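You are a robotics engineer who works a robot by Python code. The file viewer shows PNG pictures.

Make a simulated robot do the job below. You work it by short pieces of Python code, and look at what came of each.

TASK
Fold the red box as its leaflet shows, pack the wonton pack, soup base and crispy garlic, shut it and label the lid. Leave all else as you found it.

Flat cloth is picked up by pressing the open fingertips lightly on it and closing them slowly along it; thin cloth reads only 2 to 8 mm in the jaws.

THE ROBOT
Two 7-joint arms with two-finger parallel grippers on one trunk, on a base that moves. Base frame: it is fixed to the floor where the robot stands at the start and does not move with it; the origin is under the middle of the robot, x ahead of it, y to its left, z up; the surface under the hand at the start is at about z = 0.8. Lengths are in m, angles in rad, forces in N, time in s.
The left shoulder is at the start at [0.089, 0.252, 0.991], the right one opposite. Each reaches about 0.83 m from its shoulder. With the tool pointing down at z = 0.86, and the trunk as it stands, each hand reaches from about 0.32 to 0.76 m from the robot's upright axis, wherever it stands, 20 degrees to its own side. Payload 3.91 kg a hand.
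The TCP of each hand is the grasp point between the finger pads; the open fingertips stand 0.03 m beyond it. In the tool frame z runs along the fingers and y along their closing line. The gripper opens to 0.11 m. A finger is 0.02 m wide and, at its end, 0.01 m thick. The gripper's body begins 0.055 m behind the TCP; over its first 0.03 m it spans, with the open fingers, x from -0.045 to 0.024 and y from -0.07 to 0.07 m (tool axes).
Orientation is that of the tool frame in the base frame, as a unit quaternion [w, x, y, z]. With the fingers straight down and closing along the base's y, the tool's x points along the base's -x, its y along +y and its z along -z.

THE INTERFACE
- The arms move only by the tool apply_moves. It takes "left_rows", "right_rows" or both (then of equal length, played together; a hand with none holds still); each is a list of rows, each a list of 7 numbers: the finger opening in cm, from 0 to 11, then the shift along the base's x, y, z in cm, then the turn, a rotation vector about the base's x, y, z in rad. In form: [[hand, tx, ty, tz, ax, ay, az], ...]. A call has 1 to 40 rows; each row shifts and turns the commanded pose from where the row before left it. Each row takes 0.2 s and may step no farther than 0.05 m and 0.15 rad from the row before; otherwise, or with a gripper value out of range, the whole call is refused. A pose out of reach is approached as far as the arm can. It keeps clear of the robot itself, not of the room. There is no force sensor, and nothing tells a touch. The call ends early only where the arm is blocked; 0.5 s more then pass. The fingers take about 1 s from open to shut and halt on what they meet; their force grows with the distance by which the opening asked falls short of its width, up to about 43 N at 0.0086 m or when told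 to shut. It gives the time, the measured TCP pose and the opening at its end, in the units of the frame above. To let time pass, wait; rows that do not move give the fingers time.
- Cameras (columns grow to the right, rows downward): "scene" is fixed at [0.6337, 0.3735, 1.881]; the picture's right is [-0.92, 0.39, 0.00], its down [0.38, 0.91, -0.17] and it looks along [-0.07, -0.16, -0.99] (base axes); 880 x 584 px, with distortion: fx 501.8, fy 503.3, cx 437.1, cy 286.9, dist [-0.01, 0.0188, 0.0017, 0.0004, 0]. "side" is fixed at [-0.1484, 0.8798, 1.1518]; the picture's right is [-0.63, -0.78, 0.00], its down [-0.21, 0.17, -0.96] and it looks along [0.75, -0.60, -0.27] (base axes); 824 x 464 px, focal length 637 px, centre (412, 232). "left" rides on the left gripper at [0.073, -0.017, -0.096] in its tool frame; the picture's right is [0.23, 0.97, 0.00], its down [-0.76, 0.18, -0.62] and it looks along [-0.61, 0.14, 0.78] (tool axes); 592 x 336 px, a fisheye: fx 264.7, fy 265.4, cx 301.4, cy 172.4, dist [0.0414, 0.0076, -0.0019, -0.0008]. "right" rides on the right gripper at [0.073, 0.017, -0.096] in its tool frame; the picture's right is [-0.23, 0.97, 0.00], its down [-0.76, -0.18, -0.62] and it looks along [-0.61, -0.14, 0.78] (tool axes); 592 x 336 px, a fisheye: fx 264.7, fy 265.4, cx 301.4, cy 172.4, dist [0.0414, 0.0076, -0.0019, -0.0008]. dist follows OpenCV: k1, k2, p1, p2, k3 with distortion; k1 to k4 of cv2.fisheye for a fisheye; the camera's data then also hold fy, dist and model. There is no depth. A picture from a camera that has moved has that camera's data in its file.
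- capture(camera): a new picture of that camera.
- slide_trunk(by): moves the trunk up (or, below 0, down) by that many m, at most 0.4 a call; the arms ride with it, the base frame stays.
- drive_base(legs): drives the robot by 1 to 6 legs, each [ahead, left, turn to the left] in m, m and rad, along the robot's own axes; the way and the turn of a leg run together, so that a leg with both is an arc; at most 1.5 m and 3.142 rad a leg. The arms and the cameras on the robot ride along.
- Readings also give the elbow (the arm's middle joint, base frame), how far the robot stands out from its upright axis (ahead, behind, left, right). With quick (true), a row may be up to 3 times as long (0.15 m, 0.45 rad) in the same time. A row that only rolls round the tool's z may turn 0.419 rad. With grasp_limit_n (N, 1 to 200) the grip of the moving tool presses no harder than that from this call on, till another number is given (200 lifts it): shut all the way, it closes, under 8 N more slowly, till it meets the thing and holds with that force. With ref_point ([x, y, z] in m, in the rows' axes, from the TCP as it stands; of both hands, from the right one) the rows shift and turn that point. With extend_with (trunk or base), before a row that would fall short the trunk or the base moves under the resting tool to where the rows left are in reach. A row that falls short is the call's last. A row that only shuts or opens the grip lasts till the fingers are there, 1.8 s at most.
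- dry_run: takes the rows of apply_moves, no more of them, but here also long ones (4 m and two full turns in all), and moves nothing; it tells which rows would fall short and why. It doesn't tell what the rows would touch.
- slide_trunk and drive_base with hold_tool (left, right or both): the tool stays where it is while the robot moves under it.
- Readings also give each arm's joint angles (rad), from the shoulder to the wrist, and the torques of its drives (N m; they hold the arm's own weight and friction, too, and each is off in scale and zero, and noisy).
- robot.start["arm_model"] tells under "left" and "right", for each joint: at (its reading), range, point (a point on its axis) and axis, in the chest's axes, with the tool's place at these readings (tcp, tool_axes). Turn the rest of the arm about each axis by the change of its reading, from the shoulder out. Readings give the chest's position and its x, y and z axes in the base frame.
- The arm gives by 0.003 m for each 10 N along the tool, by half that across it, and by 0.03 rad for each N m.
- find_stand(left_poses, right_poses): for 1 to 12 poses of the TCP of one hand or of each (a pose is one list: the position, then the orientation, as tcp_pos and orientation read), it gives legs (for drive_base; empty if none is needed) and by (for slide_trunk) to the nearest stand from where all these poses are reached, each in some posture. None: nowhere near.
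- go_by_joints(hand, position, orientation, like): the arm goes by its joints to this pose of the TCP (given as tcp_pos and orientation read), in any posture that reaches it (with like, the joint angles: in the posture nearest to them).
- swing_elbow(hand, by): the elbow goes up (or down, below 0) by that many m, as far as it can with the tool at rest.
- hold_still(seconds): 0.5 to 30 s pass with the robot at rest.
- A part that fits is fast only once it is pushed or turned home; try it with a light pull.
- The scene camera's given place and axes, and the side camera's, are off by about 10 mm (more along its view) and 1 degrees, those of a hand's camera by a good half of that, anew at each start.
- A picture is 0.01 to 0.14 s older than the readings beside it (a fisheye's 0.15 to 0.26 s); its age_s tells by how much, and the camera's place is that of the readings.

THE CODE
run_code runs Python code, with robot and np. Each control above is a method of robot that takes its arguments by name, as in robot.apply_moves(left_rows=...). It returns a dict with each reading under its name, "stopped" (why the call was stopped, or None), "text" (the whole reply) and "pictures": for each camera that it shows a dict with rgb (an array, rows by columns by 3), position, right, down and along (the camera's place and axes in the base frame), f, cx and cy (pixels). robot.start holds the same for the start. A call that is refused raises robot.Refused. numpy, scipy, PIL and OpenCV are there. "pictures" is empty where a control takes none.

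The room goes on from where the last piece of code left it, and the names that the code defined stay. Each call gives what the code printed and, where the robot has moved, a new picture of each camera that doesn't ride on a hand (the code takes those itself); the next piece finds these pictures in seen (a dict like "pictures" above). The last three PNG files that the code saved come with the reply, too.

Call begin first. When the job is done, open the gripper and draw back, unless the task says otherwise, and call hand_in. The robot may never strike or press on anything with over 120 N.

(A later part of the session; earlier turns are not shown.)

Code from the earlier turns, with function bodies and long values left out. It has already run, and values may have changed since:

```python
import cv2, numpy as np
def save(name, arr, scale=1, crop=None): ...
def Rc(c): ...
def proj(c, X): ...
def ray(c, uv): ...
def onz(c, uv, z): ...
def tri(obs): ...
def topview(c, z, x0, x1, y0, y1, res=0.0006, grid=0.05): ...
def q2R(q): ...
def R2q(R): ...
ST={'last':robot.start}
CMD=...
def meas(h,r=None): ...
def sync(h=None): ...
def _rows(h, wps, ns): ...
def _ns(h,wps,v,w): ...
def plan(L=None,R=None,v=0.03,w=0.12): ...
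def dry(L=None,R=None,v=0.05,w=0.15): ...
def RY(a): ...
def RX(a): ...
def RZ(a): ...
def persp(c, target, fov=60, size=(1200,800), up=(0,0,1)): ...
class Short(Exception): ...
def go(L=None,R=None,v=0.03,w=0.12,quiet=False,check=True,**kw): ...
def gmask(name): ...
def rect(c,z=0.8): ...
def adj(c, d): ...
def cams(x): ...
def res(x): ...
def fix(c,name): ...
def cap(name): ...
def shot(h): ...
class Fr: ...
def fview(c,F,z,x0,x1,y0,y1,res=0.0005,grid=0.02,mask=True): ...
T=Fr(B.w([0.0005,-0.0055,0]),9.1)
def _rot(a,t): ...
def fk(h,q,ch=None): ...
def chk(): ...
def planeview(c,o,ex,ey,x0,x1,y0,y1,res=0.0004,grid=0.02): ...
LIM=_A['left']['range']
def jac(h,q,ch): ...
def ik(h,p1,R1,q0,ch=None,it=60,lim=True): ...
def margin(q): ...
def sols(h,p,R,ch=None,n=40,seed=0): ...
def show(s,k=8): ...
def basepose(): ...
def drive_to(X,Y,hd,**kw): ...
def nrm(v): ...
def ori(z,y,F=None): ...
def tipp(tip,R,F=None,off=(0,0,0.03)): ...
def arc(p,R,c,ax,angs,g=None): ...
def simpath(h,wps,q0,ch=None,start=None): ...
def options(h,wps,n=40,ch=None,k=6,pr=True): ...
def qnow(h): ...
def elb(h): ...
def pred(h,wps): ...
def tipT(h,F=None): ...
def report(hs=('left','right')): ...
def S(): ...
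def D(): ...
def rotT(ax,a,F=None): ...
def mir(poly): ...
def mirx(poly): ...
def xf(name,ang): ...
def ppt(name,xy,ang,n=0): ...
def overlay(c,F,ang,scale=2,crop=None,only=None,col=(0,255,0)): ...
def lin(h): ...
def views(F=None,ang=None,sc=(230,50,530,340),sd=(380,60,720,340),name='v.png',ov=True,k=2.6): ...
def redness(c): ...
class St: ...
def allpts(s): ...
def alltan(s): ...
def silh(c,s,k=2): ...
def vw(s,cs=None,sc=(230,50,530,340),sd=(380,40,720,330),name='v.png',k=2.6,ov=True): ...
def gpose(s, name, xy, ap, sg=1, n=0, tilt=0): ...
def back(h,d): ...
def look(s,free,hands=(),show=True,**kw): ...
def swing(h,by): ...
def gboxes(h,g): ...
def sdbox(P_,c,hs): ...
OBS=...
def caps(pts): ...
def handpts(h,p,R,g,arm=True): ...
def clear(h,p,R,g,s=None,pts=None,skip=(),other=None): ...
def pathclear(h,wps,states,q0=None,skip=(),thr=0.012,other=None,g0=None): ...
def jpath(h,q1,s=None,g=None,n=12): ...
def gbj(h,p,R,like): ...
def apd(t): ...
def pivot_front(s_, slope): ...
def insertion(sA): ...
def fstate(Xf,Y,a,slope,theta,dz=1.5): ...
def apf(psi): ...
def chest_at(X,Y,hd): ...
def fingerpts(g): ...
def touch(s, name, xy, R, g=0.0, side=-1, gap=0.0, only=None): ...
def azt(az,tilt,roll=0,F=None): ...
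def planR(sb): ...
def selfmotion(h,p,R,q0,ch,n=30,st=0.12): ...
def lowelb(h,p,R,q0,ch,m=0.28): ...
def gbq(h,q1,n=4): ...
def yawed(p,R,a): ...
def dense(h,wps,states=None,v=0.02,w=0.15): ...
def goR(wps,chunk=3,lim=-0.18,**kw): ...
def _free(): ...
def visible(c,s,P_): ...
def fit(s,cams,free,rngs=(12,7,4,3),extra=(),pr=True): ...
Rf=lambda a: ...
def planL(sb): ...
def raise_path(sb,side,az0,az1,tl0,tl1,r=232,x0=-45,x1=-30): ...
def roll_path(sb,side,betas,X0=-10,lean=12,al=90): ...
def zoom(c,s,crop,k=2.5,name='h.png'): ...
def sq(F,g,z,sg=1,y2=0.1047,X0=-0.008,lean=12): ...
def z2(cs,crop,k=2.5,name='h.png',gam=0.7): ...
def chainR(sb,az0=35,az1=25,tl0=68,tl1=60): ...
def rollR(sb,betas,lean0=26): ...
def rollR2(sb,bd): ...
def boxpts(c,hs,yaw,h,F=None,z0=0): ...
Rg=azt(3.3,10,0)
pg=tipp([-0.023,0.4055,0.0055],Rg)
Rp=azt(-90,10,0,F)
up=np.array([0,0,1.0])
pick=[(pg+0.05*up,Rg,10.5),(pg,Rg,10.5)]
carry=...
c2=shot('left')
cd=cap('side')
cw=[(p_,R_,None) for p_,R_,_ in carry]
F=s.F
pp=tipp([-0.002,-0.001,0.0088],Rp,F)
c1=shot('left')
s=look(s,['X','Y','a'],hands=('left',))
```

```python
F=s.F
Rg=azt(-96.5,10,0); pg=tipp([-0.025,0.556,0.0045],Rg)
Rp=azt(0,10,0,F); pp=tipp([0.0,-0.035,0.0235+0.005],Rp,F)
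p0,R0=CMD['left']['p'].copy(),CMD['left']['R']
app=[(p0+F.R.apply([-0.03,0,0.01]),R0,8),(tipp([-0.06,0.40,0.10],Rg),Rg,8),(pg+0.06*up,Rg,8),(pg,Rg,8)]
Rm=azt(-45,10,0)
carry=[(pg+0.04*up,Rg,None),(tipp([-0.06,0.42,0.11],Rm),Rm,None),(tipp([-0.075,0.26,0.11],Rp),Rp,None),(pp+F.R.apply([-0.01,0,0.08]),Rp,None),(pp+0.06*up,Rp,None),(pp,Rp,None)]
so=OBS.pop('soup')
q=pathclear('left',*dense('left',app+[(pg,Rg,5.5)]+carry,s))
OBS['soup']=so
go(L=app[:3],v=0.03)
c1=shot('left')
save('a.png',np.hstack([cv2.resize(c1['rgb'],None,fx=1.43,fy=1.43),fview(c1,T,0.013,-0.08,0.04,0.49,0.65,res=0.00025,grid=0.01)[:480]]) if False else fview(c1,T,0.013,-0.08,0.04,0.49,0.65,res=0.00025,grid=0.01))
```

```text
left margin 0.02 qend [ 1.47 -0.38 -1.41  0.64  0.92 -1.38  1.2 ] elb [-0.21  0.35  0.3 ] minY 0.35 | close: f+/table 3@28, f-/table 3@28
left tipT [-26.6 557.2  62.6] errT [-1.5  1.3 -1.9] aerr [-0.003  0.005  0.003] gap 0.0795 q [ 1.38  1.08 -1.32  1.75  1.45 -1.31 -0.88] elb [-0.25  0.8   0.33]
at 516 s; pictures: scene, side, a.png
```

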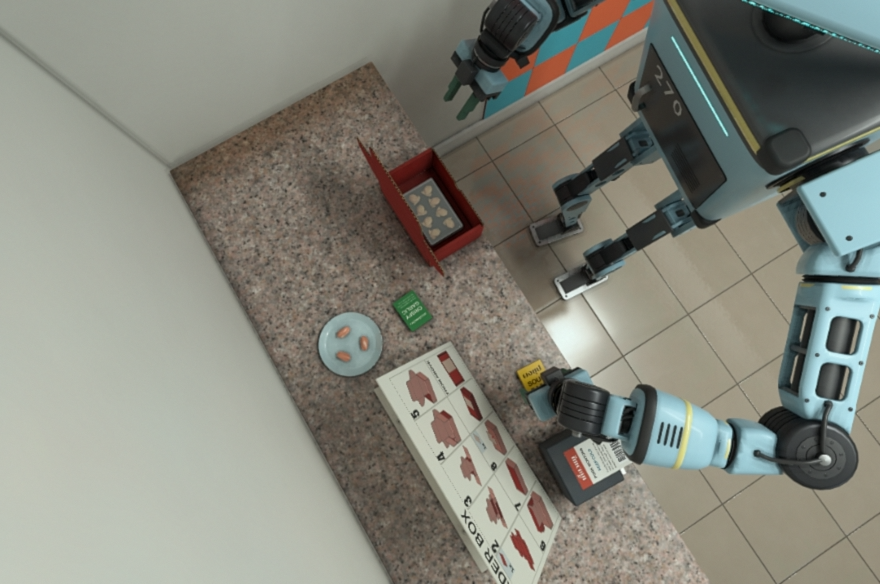

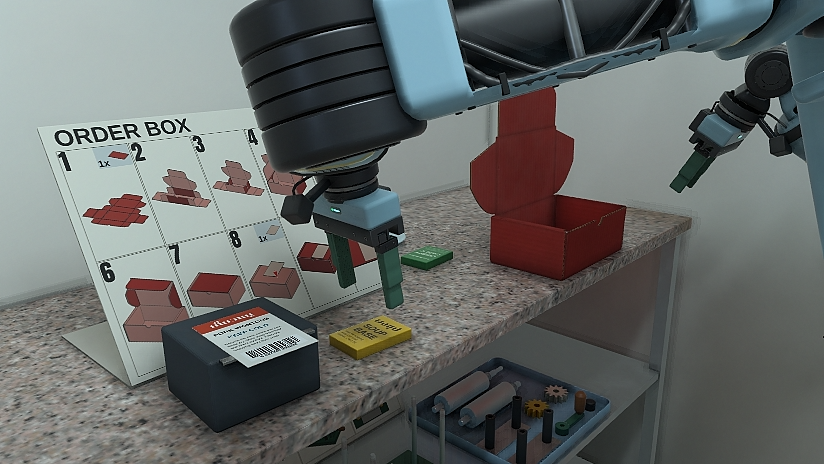

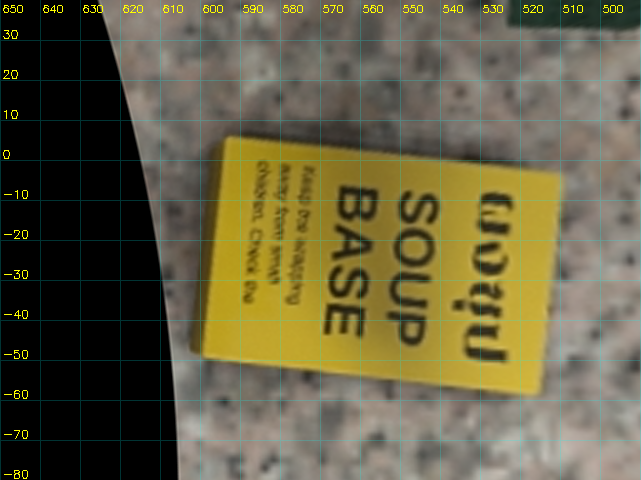

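```python
pg=tipp([-0.0255,0.554,0.0055],Rg)
go(L=[(pg+0.02*up,Rg,7.5)],v=0.02,quiet=True); go(L=[(pg,Rg,7.5)],v=0.007)
go(L=[(pg,Rg,6.0)],quiet=True); go(L=[(pg,Rg,4.0)],quiet=True,grasp_limit_n=14); ST['last']=robot.hold_still(seconds=0.7); report(['left'])
go(L=[(pg+0.04*up,Rg,None)],v=0.012); c1=shot('left')
assert ST['last']['left_finger_gap']>0.05
OBS.pop('soup')
go(L=carry[1:4],v=0.025,w=0.12)
s=look(s,['X','Y','a'],hands=('left',))
```

```text
left tipT [-26.5 553.9   4.4] errT [-0.9  0.  -1.1] aerr [-0.003  0.005  0.003] gap 0.0744 q [ 1.31  1.02 -1.38  1.65  1.4  -1.2  -0.92] elb [-0.24  0.79  0.31]
left tipT [-26.7 554.    4.5] errT [-1.1  0.1 -1. ] aerr [-0.003  0.005  0.003] gap 0.0547 q [ 1.31  1.02 -1.38  1.65  1.4  -1.2  -0.92] elb [-0.24  0.79  0.31]
left tipT [-26.1 555.6  46.2] errT [-0.4  1.7  0.7] aerr [-0.003  0.005  0.003] gap 0.0547 q [ 1.36  1.06 -1.34  1.72  1.44 -1.28 -0.89] elb [-0.24  0.79  0.32]
left tipT [-44.3  82.2 107.9] errT [ 0.9 -1.  -0.7] aerr [ 0.    -0.006  0.002] gap 0.0547 q [ 1.55 -0.31 -1.34  0.89  0.95 -1.57  1.3 ] elb [-0.19  0.37  0.32]
fit X=-35.2(0.2) Y=118.2(0.2) a=-0.4(0.1) n [158, 11, 162, 26, 81, 18] med 0.62
at 527 s; pictures: scene, side, v.png, h.png
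```

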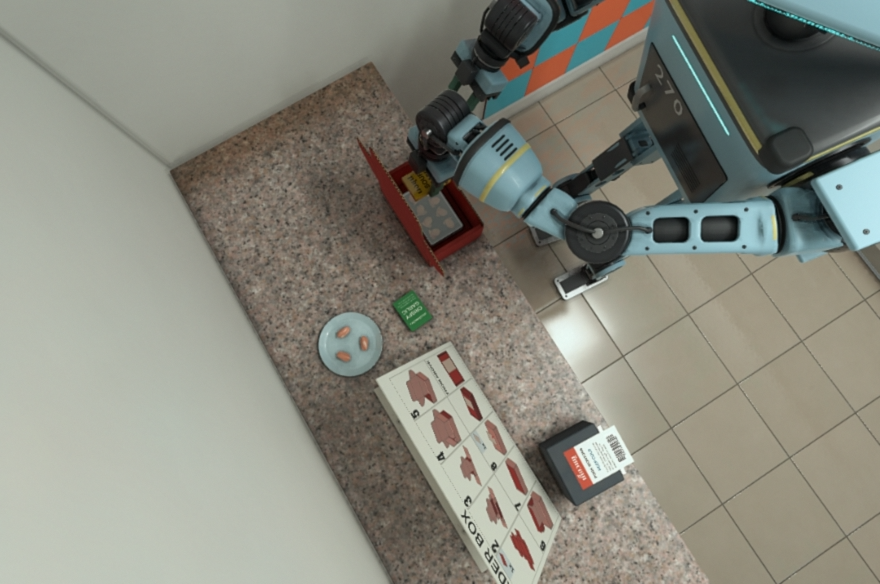

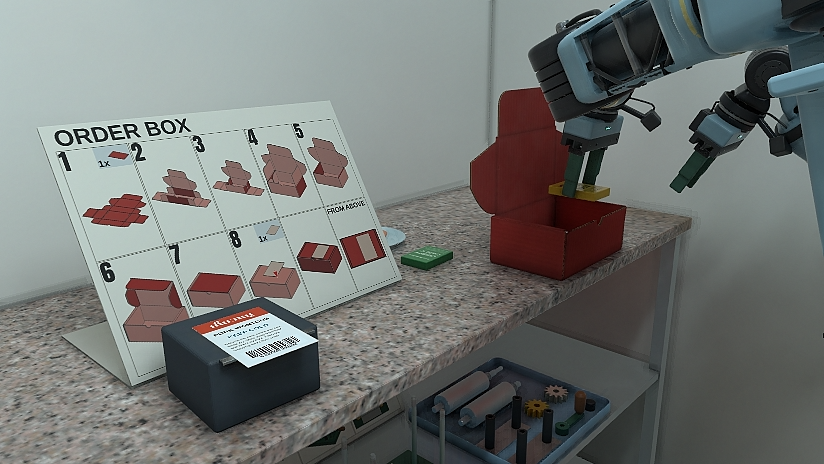

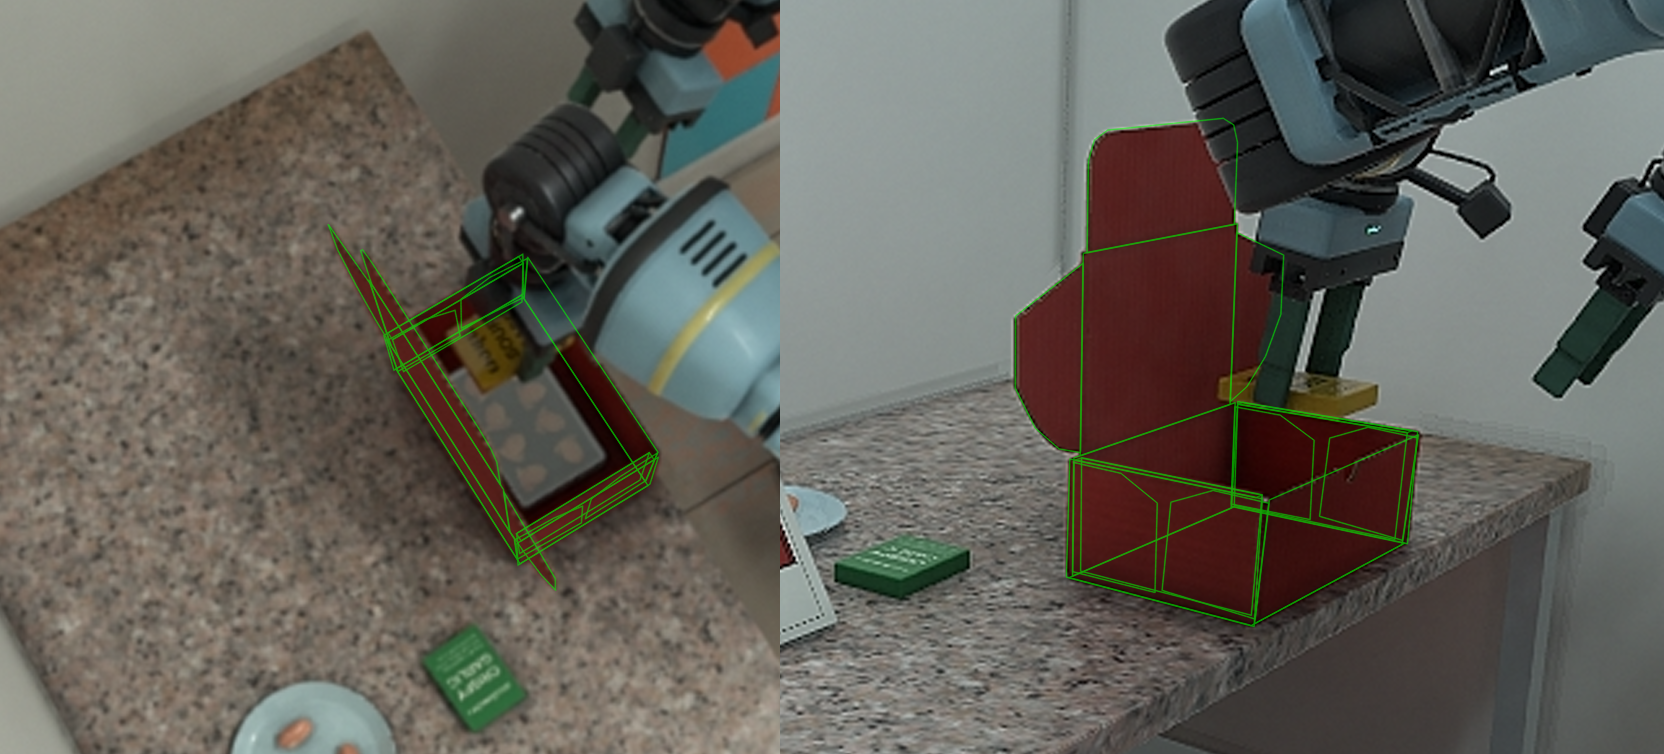

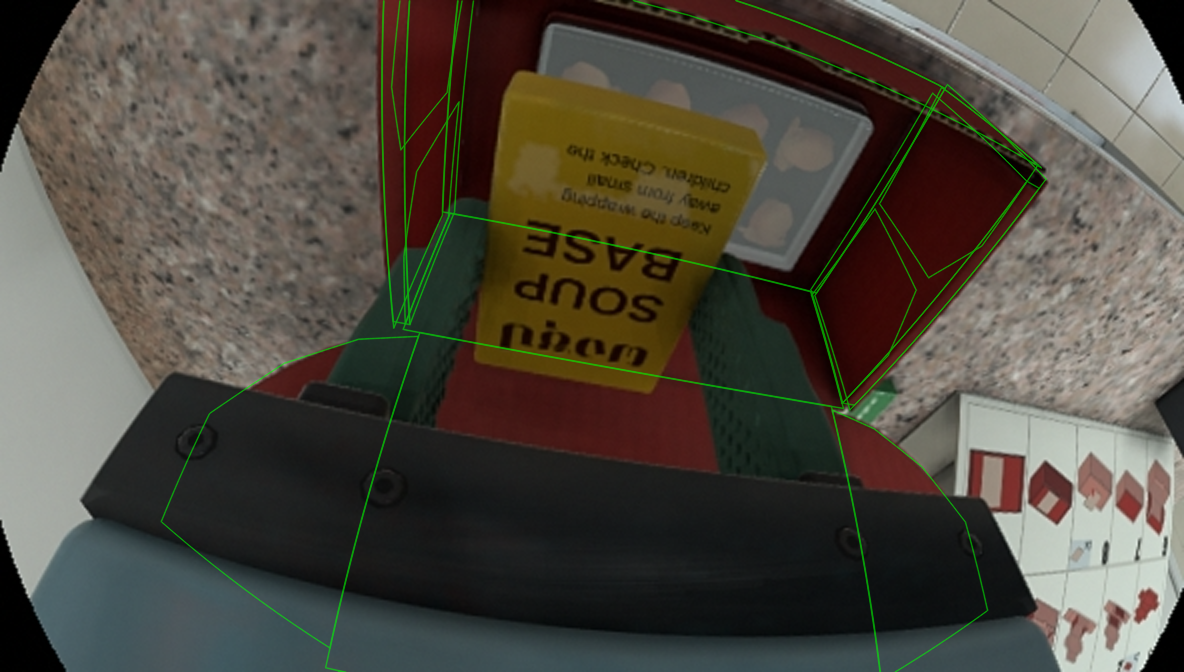

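```python
F=s.F; pp=tipp([0.0,-0.034,0.0285],Rp,F)
go(L=[(pp+0.06*up,Rp,None),(pp+0.015*up,Rp,None)],v=0.015,quiet=True); go(L=[(pp,Rp,None)],v=0.005)
go(L=[(pp,Rp,6.3)],quiet=True); ST['last']=robot.hold_still(seconds=0.6); report(['left'])
go(L=[(pp+0.03*up,Rp,6.3)],v=0.01,quiet=True); go(L=[(pp+F.R.apply([-0.005,0.03,0.08]),Rp,6.3)],v=0.02)
s=look(s,['X','Y','a'],hands=('left',),show=False); c1=ST['cams'][-1]
save('a.png',np.hstack([fview(c1,s.F,z,-0.08,0.08,-0.11,0.11,res=0.0003,grid=0.01) for z in (0.0235,0.0365)]))
for az,ln in ((-87.2,10),(-87.2,15),(92.8,10),(92.8,0)):
    Rg=azt(az,ln,0); pg=tipp([0.1155,0.2845,0.0055],Rg)
    R0=CMD['left']['R']; Rm=azt(az/2,ln,0)
    app=[(tipp([-0.06,0.2,0.12],R0),R0,7.5),(tipp([-0.05,0.34,0.12],Rm),Rm,7.5),(tipp([0.0,0.36,0.10],Rg),Rg,7.5),(tipp([0.10,0.33,0.07],Rg),Rg,7.5),(pg+0.04*up,Rg,7.5),(pg,Rg,7.5)]
    print(az,ln); q=pathclear('left',*dense('left',app,s),thr=0.025)
```

```text
Traceback (most recent call last):
  File "code110", line 3, in <module>
    go(L=[(pp+0.06*up,Rp,None),(pp+0.015*up,Rp,None)],v=0.015,quiet=True); go(L=[(pp,Rp,None)],v=0.005)
    ~~^^^^^^^^^^^^^^^^^^^^^^^^^^^^^^^^^^^^^^^^^^^^^^^^^^^^^^^^^^^^^^^^^^^
  File "code10", line 8, in go
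    if 'every row is in reach' not in d['text']: raise Short('DRY(chunk %d of %d rows): '%(i,n)+d['text'])
                                                 ^^^^^^^^^^^^^^^^^^^^^^^^^^^^^^^^^^^^^^^^^^^^^^^^^^^^^^^^^
Short: DRY(chunk 0 of 5 rows): left hand would fall short: row 4, 5 (row 4: the arm would meet the robot's body; short by 0.015 m and 0.0 rad; the last pose is in reach with the trunk moved by -0.05 m; with extend_with the robot looks for a place from which the rows are in reach)
at 527 s; pictures: scene, side
```

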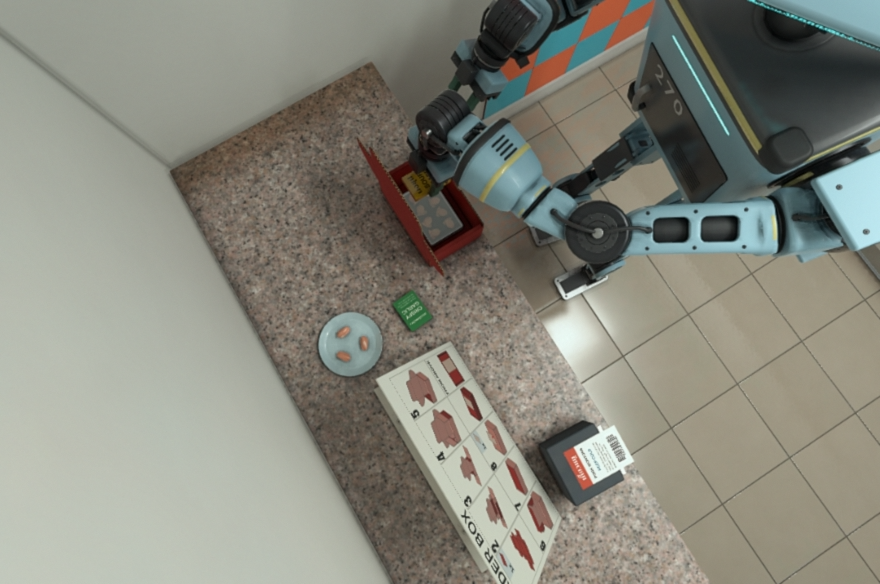

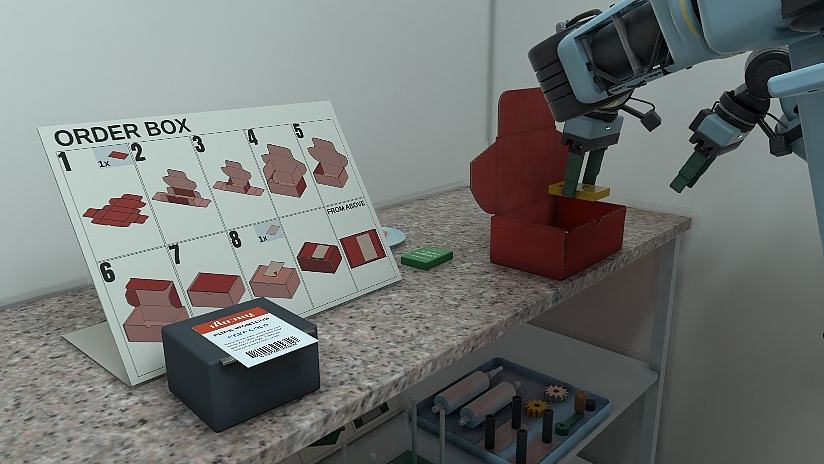

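```python
print({k:v for k,v in ST['last'].items() if k not in ('pictures','text','arm_model')})
print(basepose(), LIM)
for st in ((-0.49,0.29,-9.6),(-0.47,0.29,-9.6),(-0.47,0.30,-15)):
    ch=chest_at(*st); print(st)
    for nm,(p_,R_) in dict(place=(pp,Rp),garlic=(tipp([0.1155,0.2845,0.0055],azt(-87.2,10,0)),azt(-87.2,10,0))).items():
        q,ok,pts=ik('left',p_,R_,qnow('left'),ch); print('  ',nm,ok,np.round(q,2),np.round(T.l(pts[3]),2))
```

```text
{'stopped': None, 'time': 527.5, 'left_tcp_pos': [0.4921, -0.0067, 0.9358], 'left_orientation': [0.091, -0.075, 0.993, 0.005], 'left_finger_gap': 0.0547, 'left_joint angles': [1.55, -0.304, -1.34, 0.895, 0.946, -1.569, 1.306], 'left_joint torques': [17.11, -3.69, 5.78, 3.27, -0.2, 0.0, 0.05], 'left_elbow': [0.3111, 0.2604, 1.1198], 'right_tcp_pos': [0.3644, -0.1262, 0.9441], 'right_orientation': [0.259, -0.073, 0.963, 0.018], 'right_finger_gap': 0.0398, 'right_joint angles': [0.379, 0.478, -0.134, 2.426, 0.449, -1.827, 0.339], 'right_joint torques': [10.74, 5.02, 3.9, 4.01, -0.16, 0.3, 0.25], 'right_elbow': [0.0609, -0.2629, 0.9191], 'trunk travel left (down, up)': [-0.468, 0.047], 'robot x, y, heading': [-0.0252, 0.1371, -0.009], 'stands out': [0.552, 0.28, 0.321, 0.472], 'chest position': [-0.0065, 0.1392, 1.2175], 'chest axes': [[0.9534, -0.0073, -0.3017], [0.0077, 1.0, 0.0], [0.3016, -0.0023, 0.9534]]}
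(array([-0.538,  0.306]), np.float64(-9.6)) [[-1.15192  2.96706]
 [-0.40143  2.56563]
 [-2.56563  2.56563]
 [ 0.03491  2.51327]
 [-2.86234  2.86234]
 [-2.00713  2.00713]
 [-3.00197  3.00197]]
(-0.49, 0.29, -9.6)
   place True [ 1.4  -0.24 -1.43  1.03  0.87 -1.51  1.41] [-0.15  0.38  0.27]
   garlic True [ 1.47  0.24 -1.4   0.95  1.32 -1.26 -0.68] [-0.1   0.53  0.29]
(-0.47, 0.29, -9.6)
   place True [ 1.38 -0.22 -1.45  1.11  0.86 -1.54  1.47] [-0.13  0.39  0.27]
   garlic True [ 1.46  0.3  -1.43  1.08  1.31 -1.26 -0.59] [-0.08  0.55  0.28]
(-0.47, 0.3, -15)
   place True [ 1.38 -0.13 -1.43  1.19  0.86 -1.56  1.54] [-0.11  0.39  0.26]
   garlic True [ 1.45  0.43 -1.43  1.21  1.3  -1.24 -0.5 ] [-0.06  0.57  0.28]
at 527 s; pictures: none, as the robot has not moved
```

```python
R2=azt(-12,35,0); wp=[(tipp([-0.14,-0.13,0.11],R2),R2,2.0)]
pathclear('right',*dense('right',wp,s),thr=0.05)
goR(wp,chunk=2,v=0.02,lim=-0.16)
```

```text
right margin 0.12 qend [ 0.36  0.54  0.08  2.21  0.47 -1.61  0.28] elb [-0.53 -0.12  0.13] minY -0.12 | close: 
right tipT [-139.9 -130.8  108.8] errT [ 0.1 -0.7 -1.2] aerr [-0.    -0.001 -0.002] gap 0.0197 q [ 0.35  0.54  0.08  2.21  0.47 -1.6   0.29] elb [-0.53 -0.13  0.13]
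at 530 s; pictures: scene, side
```

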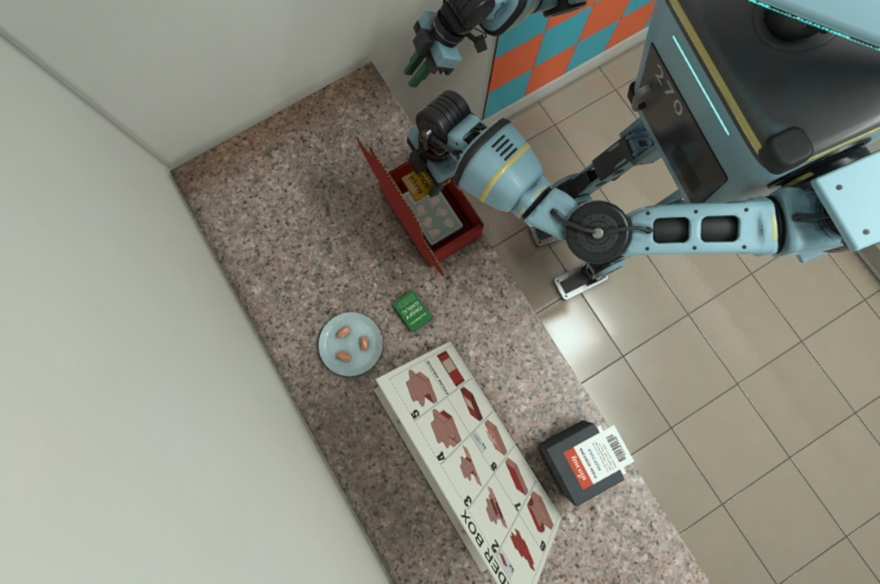

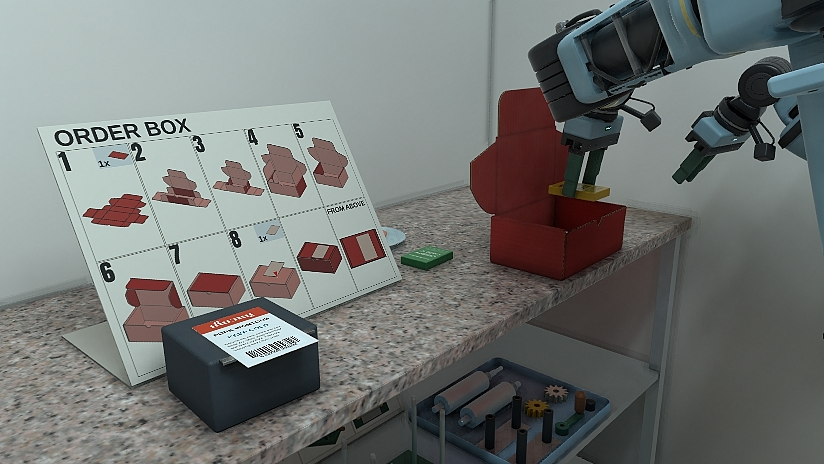

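```python
gL=CMD['left']['g']
drive_to(-0.47,0.30,-9.6,hold_tool='left'); report()
print(CMD['left']['g'])
s=look(s,['X','Y','a'],hands=('left',),show=False)
F=s.F; Rp=azt(0,10,0,F); pp=tipp([0.0,-0.034,0.0285],Rp,F)
go(L=[(pp+0.06*up,Rp,None),(pp+0.015*up,Rp,None)],v=0.015,quiet=True); go(L=[(pp,Rp,None)],v=0.005)
go(L=[(pp,Rp,6.3)],quiet=True); ST['last']=robot.hold_still(seconds=0.6); report(['left'])
go(L=[(pp+0.03*up,Rp,6.3)],v=0.01,quiet=True); go(L=[(pp+F.R.apply([-0.005,0.03,0.08]),Rp,6.3)],v=0.02)
s=look(s,['X','Y','a'],hands=('left',),show=False); c1=ST['cams'][-1]
save('a.png',np.hstack([fview(c1,s.F,z,-0.08,0.08,-0.11,0.11,res=0.0003,grid=0.01) for z in (0.0235,0.0365)]))
for az,ln in ((-87.2,10),(-87.2,15),(92.8,10),(92.8,0)):
    Rg=azt(az,ln,0); pg=tipp([0.1155,0.2845,0.0055],Rg)
    R0=CMD['left']['R']; Rm=azt(az/2,ln,0)
    app=[(tipp([-0.06,0.2,0.12],R0),R0,7.5),(tipp([-0.05,0.34,0.12],Rm),Rm,7.5),(tipp([0.0,0.36,0.10],Rg),Rg,7.5),(tipp([0.10,0.33,0.07],Rg),Rg,7.5),(pg+0.04*up,Rg,7.5),(pg,Rg,7.5)]
    print(az,ln); q=pathclear('left',*dense('left',app,s),thr=0.025)
```

```text
None (array([-0.471,  0.303]), np.float64(-9.2))
left tipT [-46.8  82.5 107.9] errT [0. 0. 0.] aerr [0. 0. 0.] gap 0.0547 q [ 1.49 -0.24 -1.38  1.22  0.94 -1.68  1.52] elb [-0.12  0.39  0.3 ]
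right tipT [ -72.8 -138.5  109.1] errT [0. 0. 0.] aerr [0. 0. 0.] gap 0.0197 q [ 0.35  0.54  0.08  2.21  0.47 -1.6   0.29] elb [-0.46 -0.13  0.13]
4.0
fit X=-35.2(0.2) Y=118.6(0.3) a=-0.5(0.1) n [141, 10, 145, 27, 86, 17] med 0.65
left tipT [-33.8  83.8  30.1] errT [ 1.6 -0.8  1.6] aerr [-0.001 -0.002 -0.001] gap 0.0547 q [ 1.38 -0.25 -1.44  1.07  0.85 -1.53  1.46] elb [-0.14  0.39  0.27]
left tipT [-35.5  84.2  28. ] errT [-0.2 -0.5 -0.5] aerr [ 0.001 -0.002 -0.001] gap 0.0628 q [ 1.38 -0.25 -1.44  1.06  0.85 -1.53  1.46] elb [-0.13  0.39  0.27]
left tipT [-38.4 115.2 107.1] errT [ 1.7  0.7 -1.4] aerr [-0.005 -0.004 -0.002] gap 0.0628 q [ 1.47 -0.13 -1.36  1.35  0.93 -1.71  1.53] elb [-0.1   0.42  0.29]
fit X=-35.4(0.2) Y=118.6(0.2) a=-0.4(0.1) n [132, 10, 144, 28, 85, 10] med 0.56
-87.2 10
left margin 0.18 qend [ 1.45  0.27 -1.41  1.06  1.29 -1.26 -0.59] elb [-0.08  0.55  0.28] minY 0.44 | close: f+/table 4@29, f-/table 4@29, f-/garlic 10@29, f+/garlic 10@29, rail/leaflet 14@24, body/leaflet 15@24, rail/wingL 16@27, body/wingL 18@26, F-/garlic 23@29, F+/garlic 23@29
-87.2 15
left margin 0.18 qend [ 1.44  0.32 -1.41  1.1   1.35 -1.18 -0.62] elb [-0.09  0.57  0.28] minY 0.44 | close: f+/table 3@29, f-/table 3@29, rail/leaflet 6@24, f-/garlic 10@29, f+/garlic 10@29, body/leaflet 13@24, rail/wingL 17@27, c+/leaflet 19@24, body/wingL 20@27, F+/garlic 21@29, F-/garlic 21@29, flange/leaflet 23@29, F+/leaflet 23@24, cam/leaflet 25@29
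92.8 10
left margin 0.00 qend [ 1.41 -0.01 -1.2   0.74  0.88 -1.6   2.49] elb [-0.1   0.46  0.27] minY 0.44 | close: fore/wingL -1@28, cam/wingL 3@18, f+/table 4@28, f-/table 4@28, body/wingL 7@23, rail/wingL 7@24, f-/garlic 10@28, f+/garlic 10@28, cam/tuck 13@19, cam/lid 14@19, c+/wingL 18@24, flange/wingL 22@22, F-/garlic 23@28, F+/garlic 23@28
92.8 0
left margin 0.07 qend [ 1.31  0.1  -1.04  0.93  0.85 -1.56  2.47] elb [-0.1   0.5   0.25] minY 0.44 | close: f+/table 5@29, f-/table 5@29, f+/garlic 10@29, f-/garlic 10@29, rail/wingL 11@26, body/wingL 13@25, fore/wingL 18@29, cam/wingL 21@20, c+/wingL 22@26, F+/garlic 25@29, F-/garlic 25@29
at 539 s; pictures: scene, side, a.png
```

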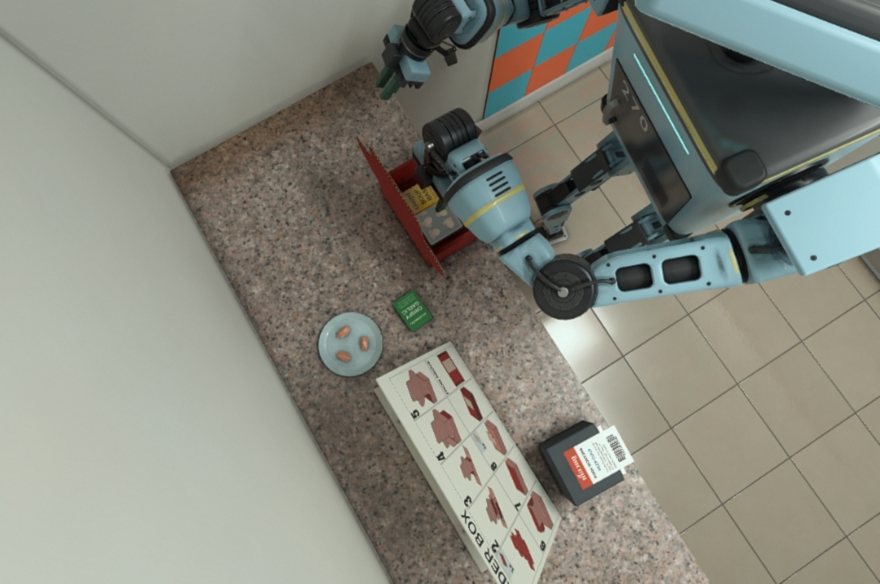

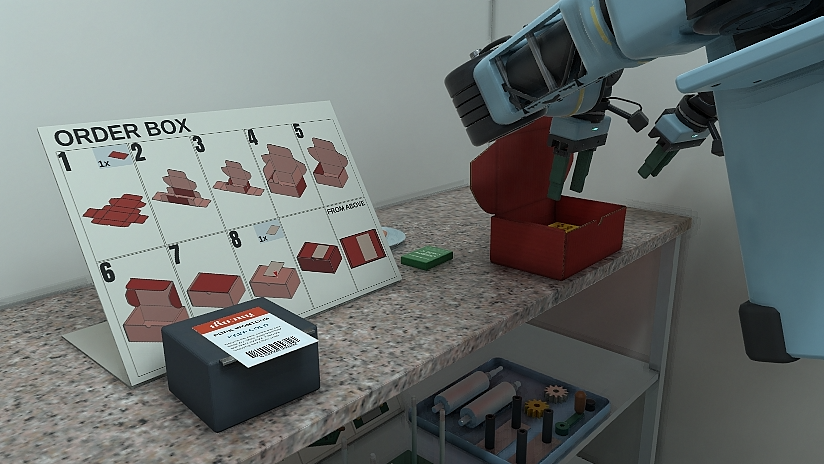

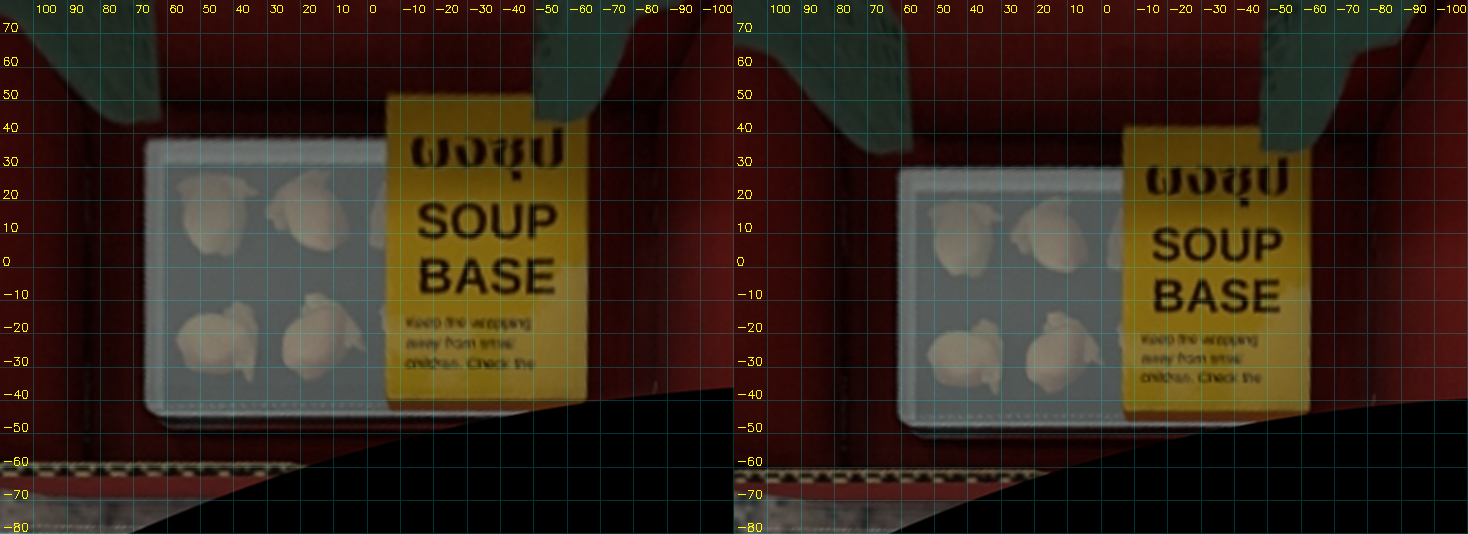

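```python
R0=CMD['left']['R']
for ln in (5,8):
  for w1,w2 in (((0.0,0.345,0.05),(0.07,0.325,0.04)),((0.0,0.35,0.04),(0.085,0.325,0.035)),((0.0,0.36,0.04),(0.10,0.32,0.035))):
    Rg=azt(-87.2,ln,0); pg=tipp([0.1155,0.2845,0.005],Rg); Rm=azt(-44,ln,0)
    app=[(tipp([-0.06,0.2,0.115],R0),R0,7.5),(tipp([-0.06,0.33,0.11],Rm),Rm,7.5),(tipp([-0.05,0.355,0.06],Rg),Rg,7.5),(tipp(w1,Rg),Rg,7.5),(tipp(w2,Rg),Rg,7.5),(pg+0.025*up,Rg,7.5),(pg,Rg,7.5)]
    ga=OBS.pop('garlic'); print(ln,w1,w2); q=pathclear('left',*dense('left',app,s,v=0.01),thr=0.028); OBS['garlic']=ga
```

```text
5 (0.0, 0.345, 0.05) (0.07, 0.325, 0.04)
left margin 0.19 qend [ 1.48  0.22 -1.44  1.    1.27 -1.32 -0.57] elb [-0.08  0.53  0.29] minY 0.43 | close: f+/table 4@52, f-/table 4@52, rail/wingL 4@47, body/wingL 5@46, blk/wingL 13@40, flange/wingL 14@43, c-/wingL 22@47
5 (0.0, 0.35, 0.04) (0.085, 0.325, 0.035)
left margin 0.19 qend [ 1.48  0.22 -1.44  1.    1.27 -1.32 -0.57] elb [-0.08  0.53  0.29] minY 0.43 | close: f+/table 4@52, f-/table 4@52, rail/wingL 8@47, body/wingL 9@46, blk/wingL 18@40, flange/wingL 22@42, body/leaflet 23@43, rail/leaflet 25@42, c-/wingL 25@47
5 (0.0, 0.36, 0.04) (0.1, 0.32, 0.035)
left margin 0.19 qend [ 1.48  0.22 -1.44  1.    1.27 -1.32 -0.57] elb [-0.08  0.53  0.29] minY 0.43 | close: f+/table 4@52, f-/table 4@52, rail/wingL 12@47, body/wingL 13@47, blk/wingL 22@40, body/leaflet 23@43, rail/leaflet 23@42, flange/wingL 24@43, c-/wingL 28@48
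8 (0.0, 0.345, 0.05) (0.07, 0.325, 0.04)
left margin 0.19 qend [ 1.47  0.25 -1.44  1.04  1.29 -1.28 -0.58] elb [-0.08  0.55  0.29] minY 0.43 | close: f+/table 4@52, f-/table 4@52, body/wingL 8@47, rail/wingL 8@47, blk/wingL 18@40, flange/wingL 18@44, c-/wingL 25@47, rail/leaflet 26@42
8 (0.0, 0.35, 0.04) (0.085, 0.325, 0.035)
left margin 0.19 qend [ 1.47  0.25 -1.44  1.04  1.29 -1.28 -0.58] elb [-0.08  0.55  0.29] minY 0.43 | close: f+/table 4@52, f-/table 4@52, body/wingL 11@47, rail/wingL 12@47, body/leaflet 18@43, rail/leaflet 20@42, blk/wingL 22@40, flange/wingL 27@44, c-/wingL 28@48
8 (0.0, 0.36, 0.04) (0.1, 0.32, 0.035)
left margin 0.19 qend [ 1.47  0.25 -1.44  1.04  1.29 -1.28 -0.58] elb [-0.08  0.55  0.29] minY 0.43 | close: f+/table 4@52, f-/table 4@52, rail/wingL 14@48, body/wingL 16@48, body/leaflet 18@44, rail/leaflet 19@42, blk/wingL 26@41
at 539 s; pictures: none, as the robot has not moved
```

```python
ln=8; Rg=azt(-87.2,ln,0); pg=tipp([0.1155,0.2845,0.0055],Rg); Rm=azt(-44,ln,0)
app=[(tipp([-0.06,0.2,0.115],R0),R0,7.5),(tipp([-0.06,0.33,0.11],Rm),Rm,7.5),(tipp([-0.05,0.355,0.06],Rg),Rg,7.5),(tipp((0.0,0.358,0.04),Rg),Rg,7.5),(tipp((0.10,0.318,0.035),Rg),Rg,7.5),(pg+0.025*up,Rg,7.5),(pg,Rg,7.5)]
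go(L=app[:4],v=0.025,quiet=True); go(L=app[4:6],v=0.012)
c1=shot('left')
save('a.png',fview(c1,T,0.013,0.06,0.18,0.21,0.37,res=0.00025,grid=0.01))
```

```text
left tipT [116.7 284.6  29.3] errT [ 1.2  0.1 -1.2] aerr [-0.001  0.002  0.001] gap 0.0747 q [ 1.53  0.28 -1.48  1.09  1.35 -1.3  -0.55] elb [-0.07  0.55  0.3 ]
at 547 s; pictures: scene, side, a.png
```

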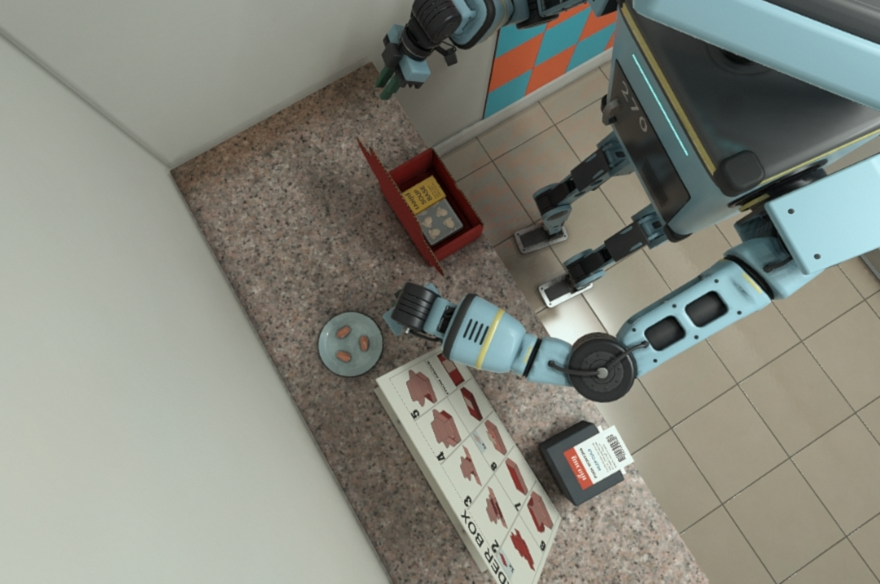

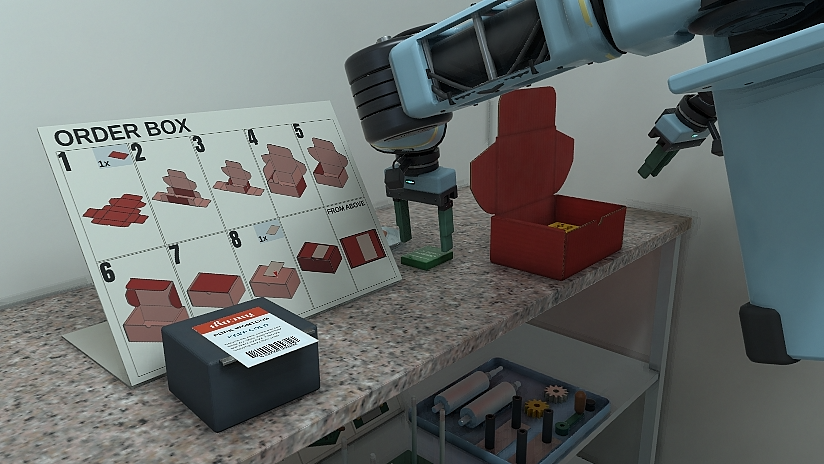

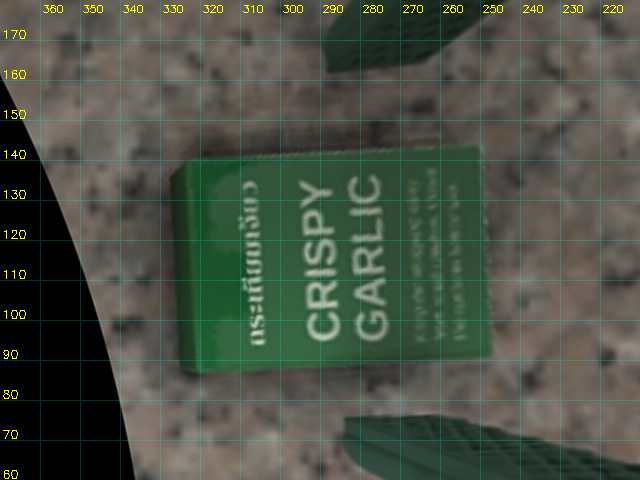

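```python
pg=tipp([0.115,0.2845,0.0055],Rg)
go(L=[(pg,Rg,7.5)],v=0.007)
go(L=[(pg,Rg,5.9)],quiet=True); go(L=[(pg,Rg,3.8)],quiet=True,grasp_limit_n=14); ST['last']=robot.hold_still(seconds=0.7); report(['left'])
zg=tipT('left')[2]
assert ST['last']['left_finger_gap']>0.048
OBS.pop('garlic')
F=s.F; Rp=azt(0,ln,0,F); pp=tipp([-0.001,0.038,0.0235+zg+0.0003],Rp,F)
bk=[(p_,R_,None) for p_,R_,_ in app[:6][::-1]]
go(L=bk[:3],v=0.012,quiet=True)
c1=shot('left')
go(L=bk[3:5]+[(tipp([-0.065,0.22,0.115],Rp),Rp,None),(pp+F.R.apply([-0.005,0,0.08]),Rp,None)],v=0.025)
s=look(s,['X','Y','a'],hands=('left',))
```

```text
left tipT [116.1 284.9   3.9] errT [ 1.1  0.4 -1.6] aerr [-0.001 -0.001  0.001] gap 0.0747 q [ 1.49  0.26 -1.48  1.04  1.33 -1.26 -0.57] elb [-0.08  0.55  0.29]
left tipT [116.8 284.1   4.4] errT [ 1.7 -0.4 -1.1] aerr [-0.001 -0.001  0.001] gap 0.0534 q [ 1.49  0.26 -1.48  1.04  1.32 -1.26 -0.57] elb [-0.08  0.55  0.29]
left tipT [-41.4 156.2 107.4] errT [-0.3 -0.6 -0.8] aerr [ 0.006  0.001 -0.001] gap 0.0534 q [ 1.48 -0.01 -1.37  1.5   1.01 -1.73  1.57] elb [-0.09  0.46  0.29]
fit X=-35.0(0.2) Y=118.7(0.2) a=-0.3(0.1) n [144, 11, 131, 27, 79, 9] med 0.58
at 560 s; pictures: scene, side, v.png, h.png
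```

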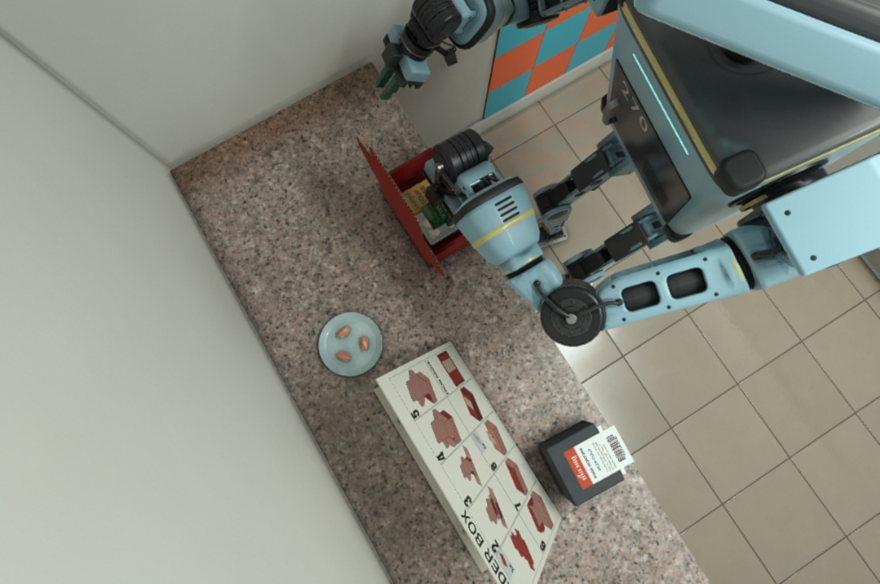

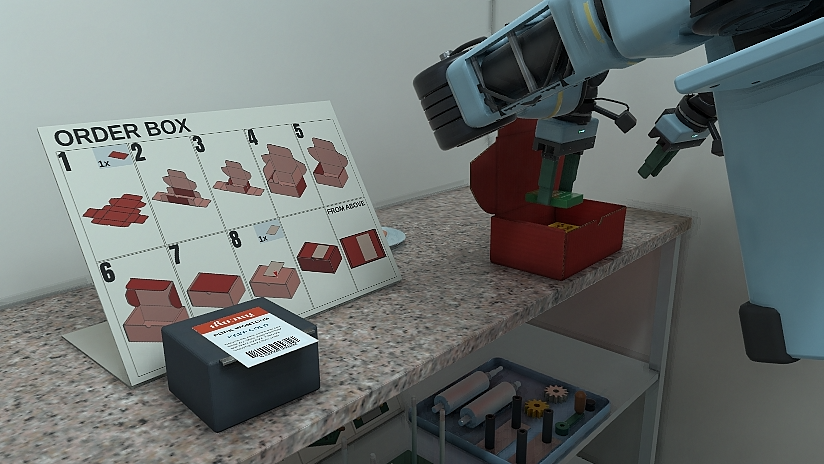

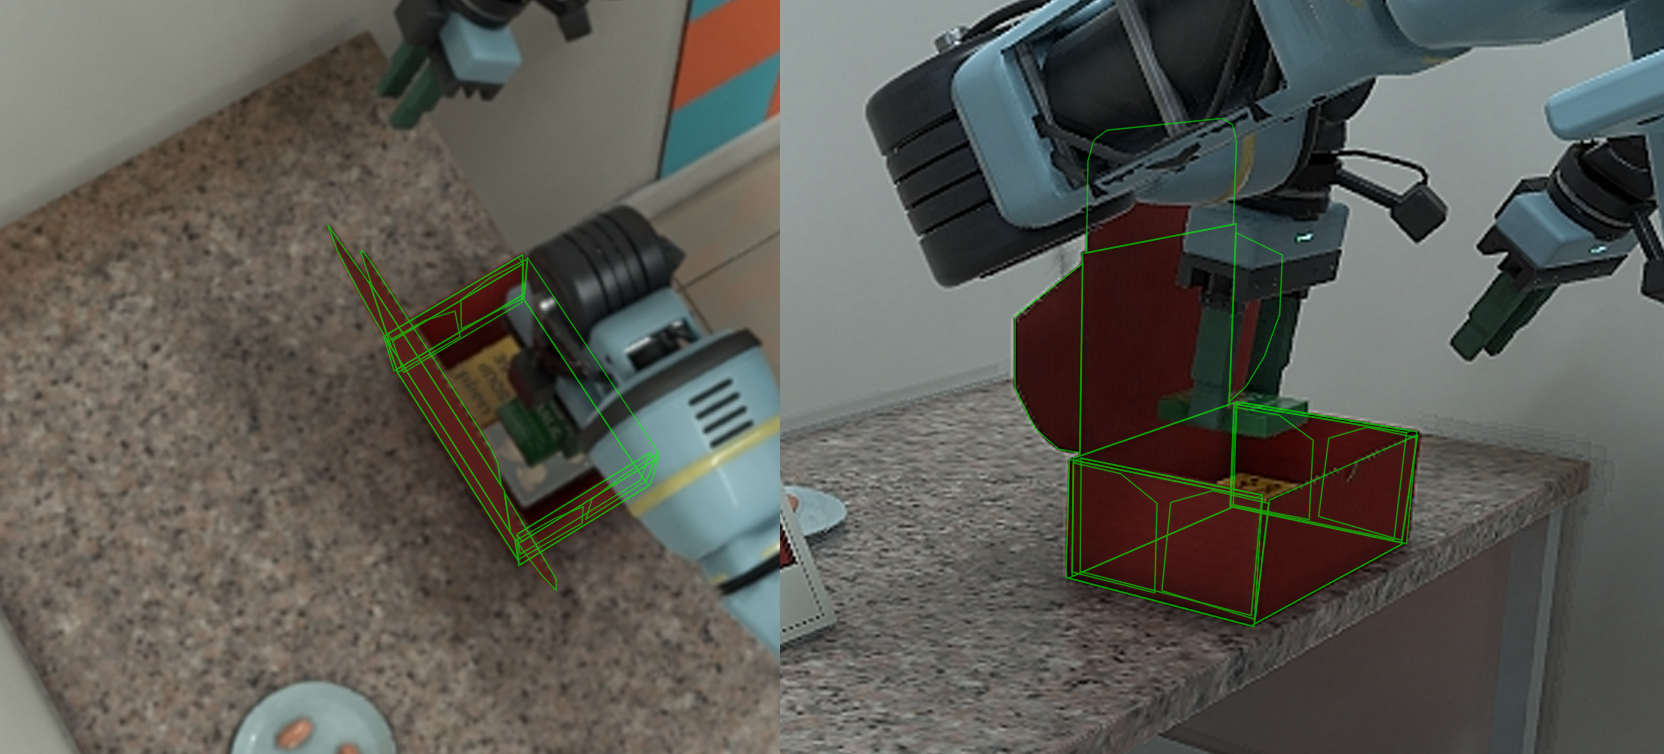

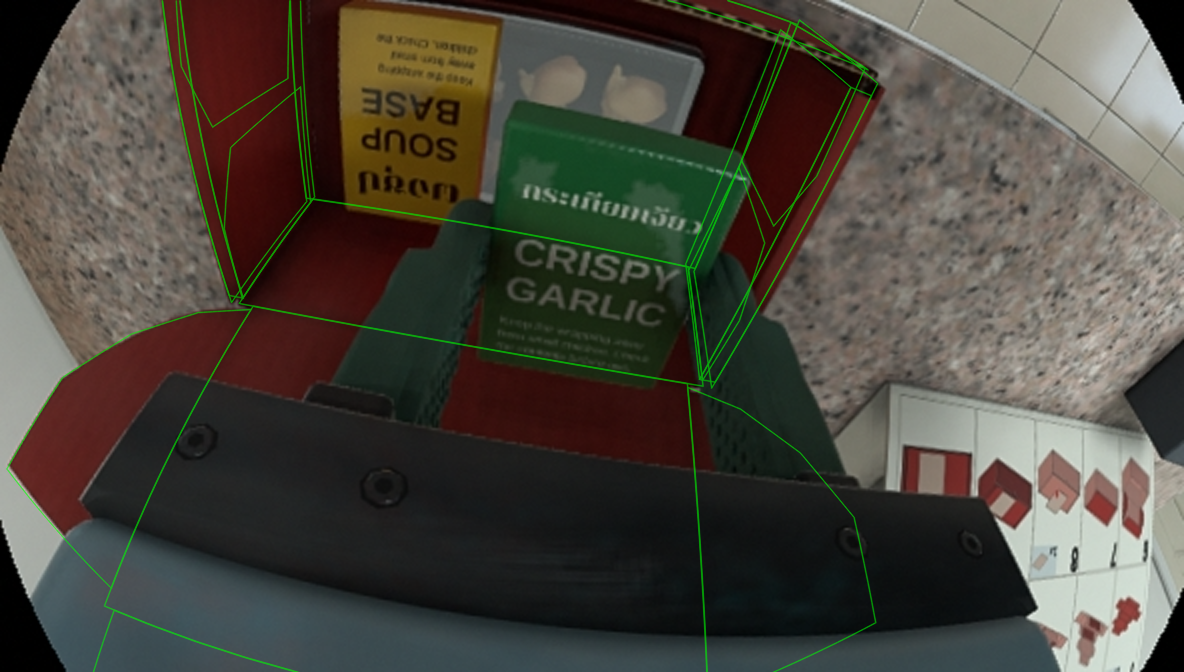

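```python
F=s.F; pp=tipp([-0.001,0.0375,0.0235+zg+0.0002],Rp,F)
go(L=[(pp+0.06*up,Rp,None),(pp+0.015*up,Rp,None)],v=0.015,quiet=True); go(L=[(pp,Rp,None)],v=0.005)
ST['last']=robot.hold_still(seconds=0.5)
go(L=[(pp,Rp,6.0)],quiet=True); ST['last']=robot.hold_still(seconds=0.6); report(['left'])
Rv=azt(0,10,0,F)
go(L=[(pp+0.03*up,Rp,6.0)],v=0.01,quiet=True); go(L=[(tipp([0.01,0.0,0.12],Rv,F),Rv,11)],v=0.02,grasp_limit_n=200)
s=look(s,['X','Y','a','front','back','lid'],hands=('left',)); c1=ST['cams'][-1]
save('a.png',np.uint8(255*(cv2.resize(c1['rgb'],None,fx=3,fy=3,interpolation=cv2.INTER_CUBIC)/255.)**0.6))
```

```text
left tipT [-34.3 155.9  30.7] errT [ 1.5 -0.3  2.6] aerr [ 0.001 -0.003 -0.003] gap 0.0534 q [ 1.38 -0.01 -1.46  1.38  0.92 -1.58  1.52] elb [-0.11  0.46  0.26]
left tipT [-33.7 156.6  28.9] errT [2.1 0.4 0.8] aerr [ 0.001 -0.001  0.003] gap 0.0604 q [ 1.38 -0.01 -1.46  1.38  0.92 -1.58  1.52] elb [-0.11  0.46  0.26]
left tipT [-23.8 118.5 119.1] errT [ 1.3 -0.1 -0.9] aerr [0.001 0.004 0.   ] gap 0.11 q [ 1.52 -0.12 -1.37  1.32  0.99 -1.7   1.52] elb [-0.09  0.43  0.3 ]
fit X=-35.0(0.2) Y=118.2(0.2) a=-0.7(0.1) front=87.4(0.4) back=88.3(0.4) lid=0.8(0.5) n [124, 11, 150, 29, 66, 1] med 0.53
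at 567 s; pictures: scene, side, v.png, h.png, a.png
```

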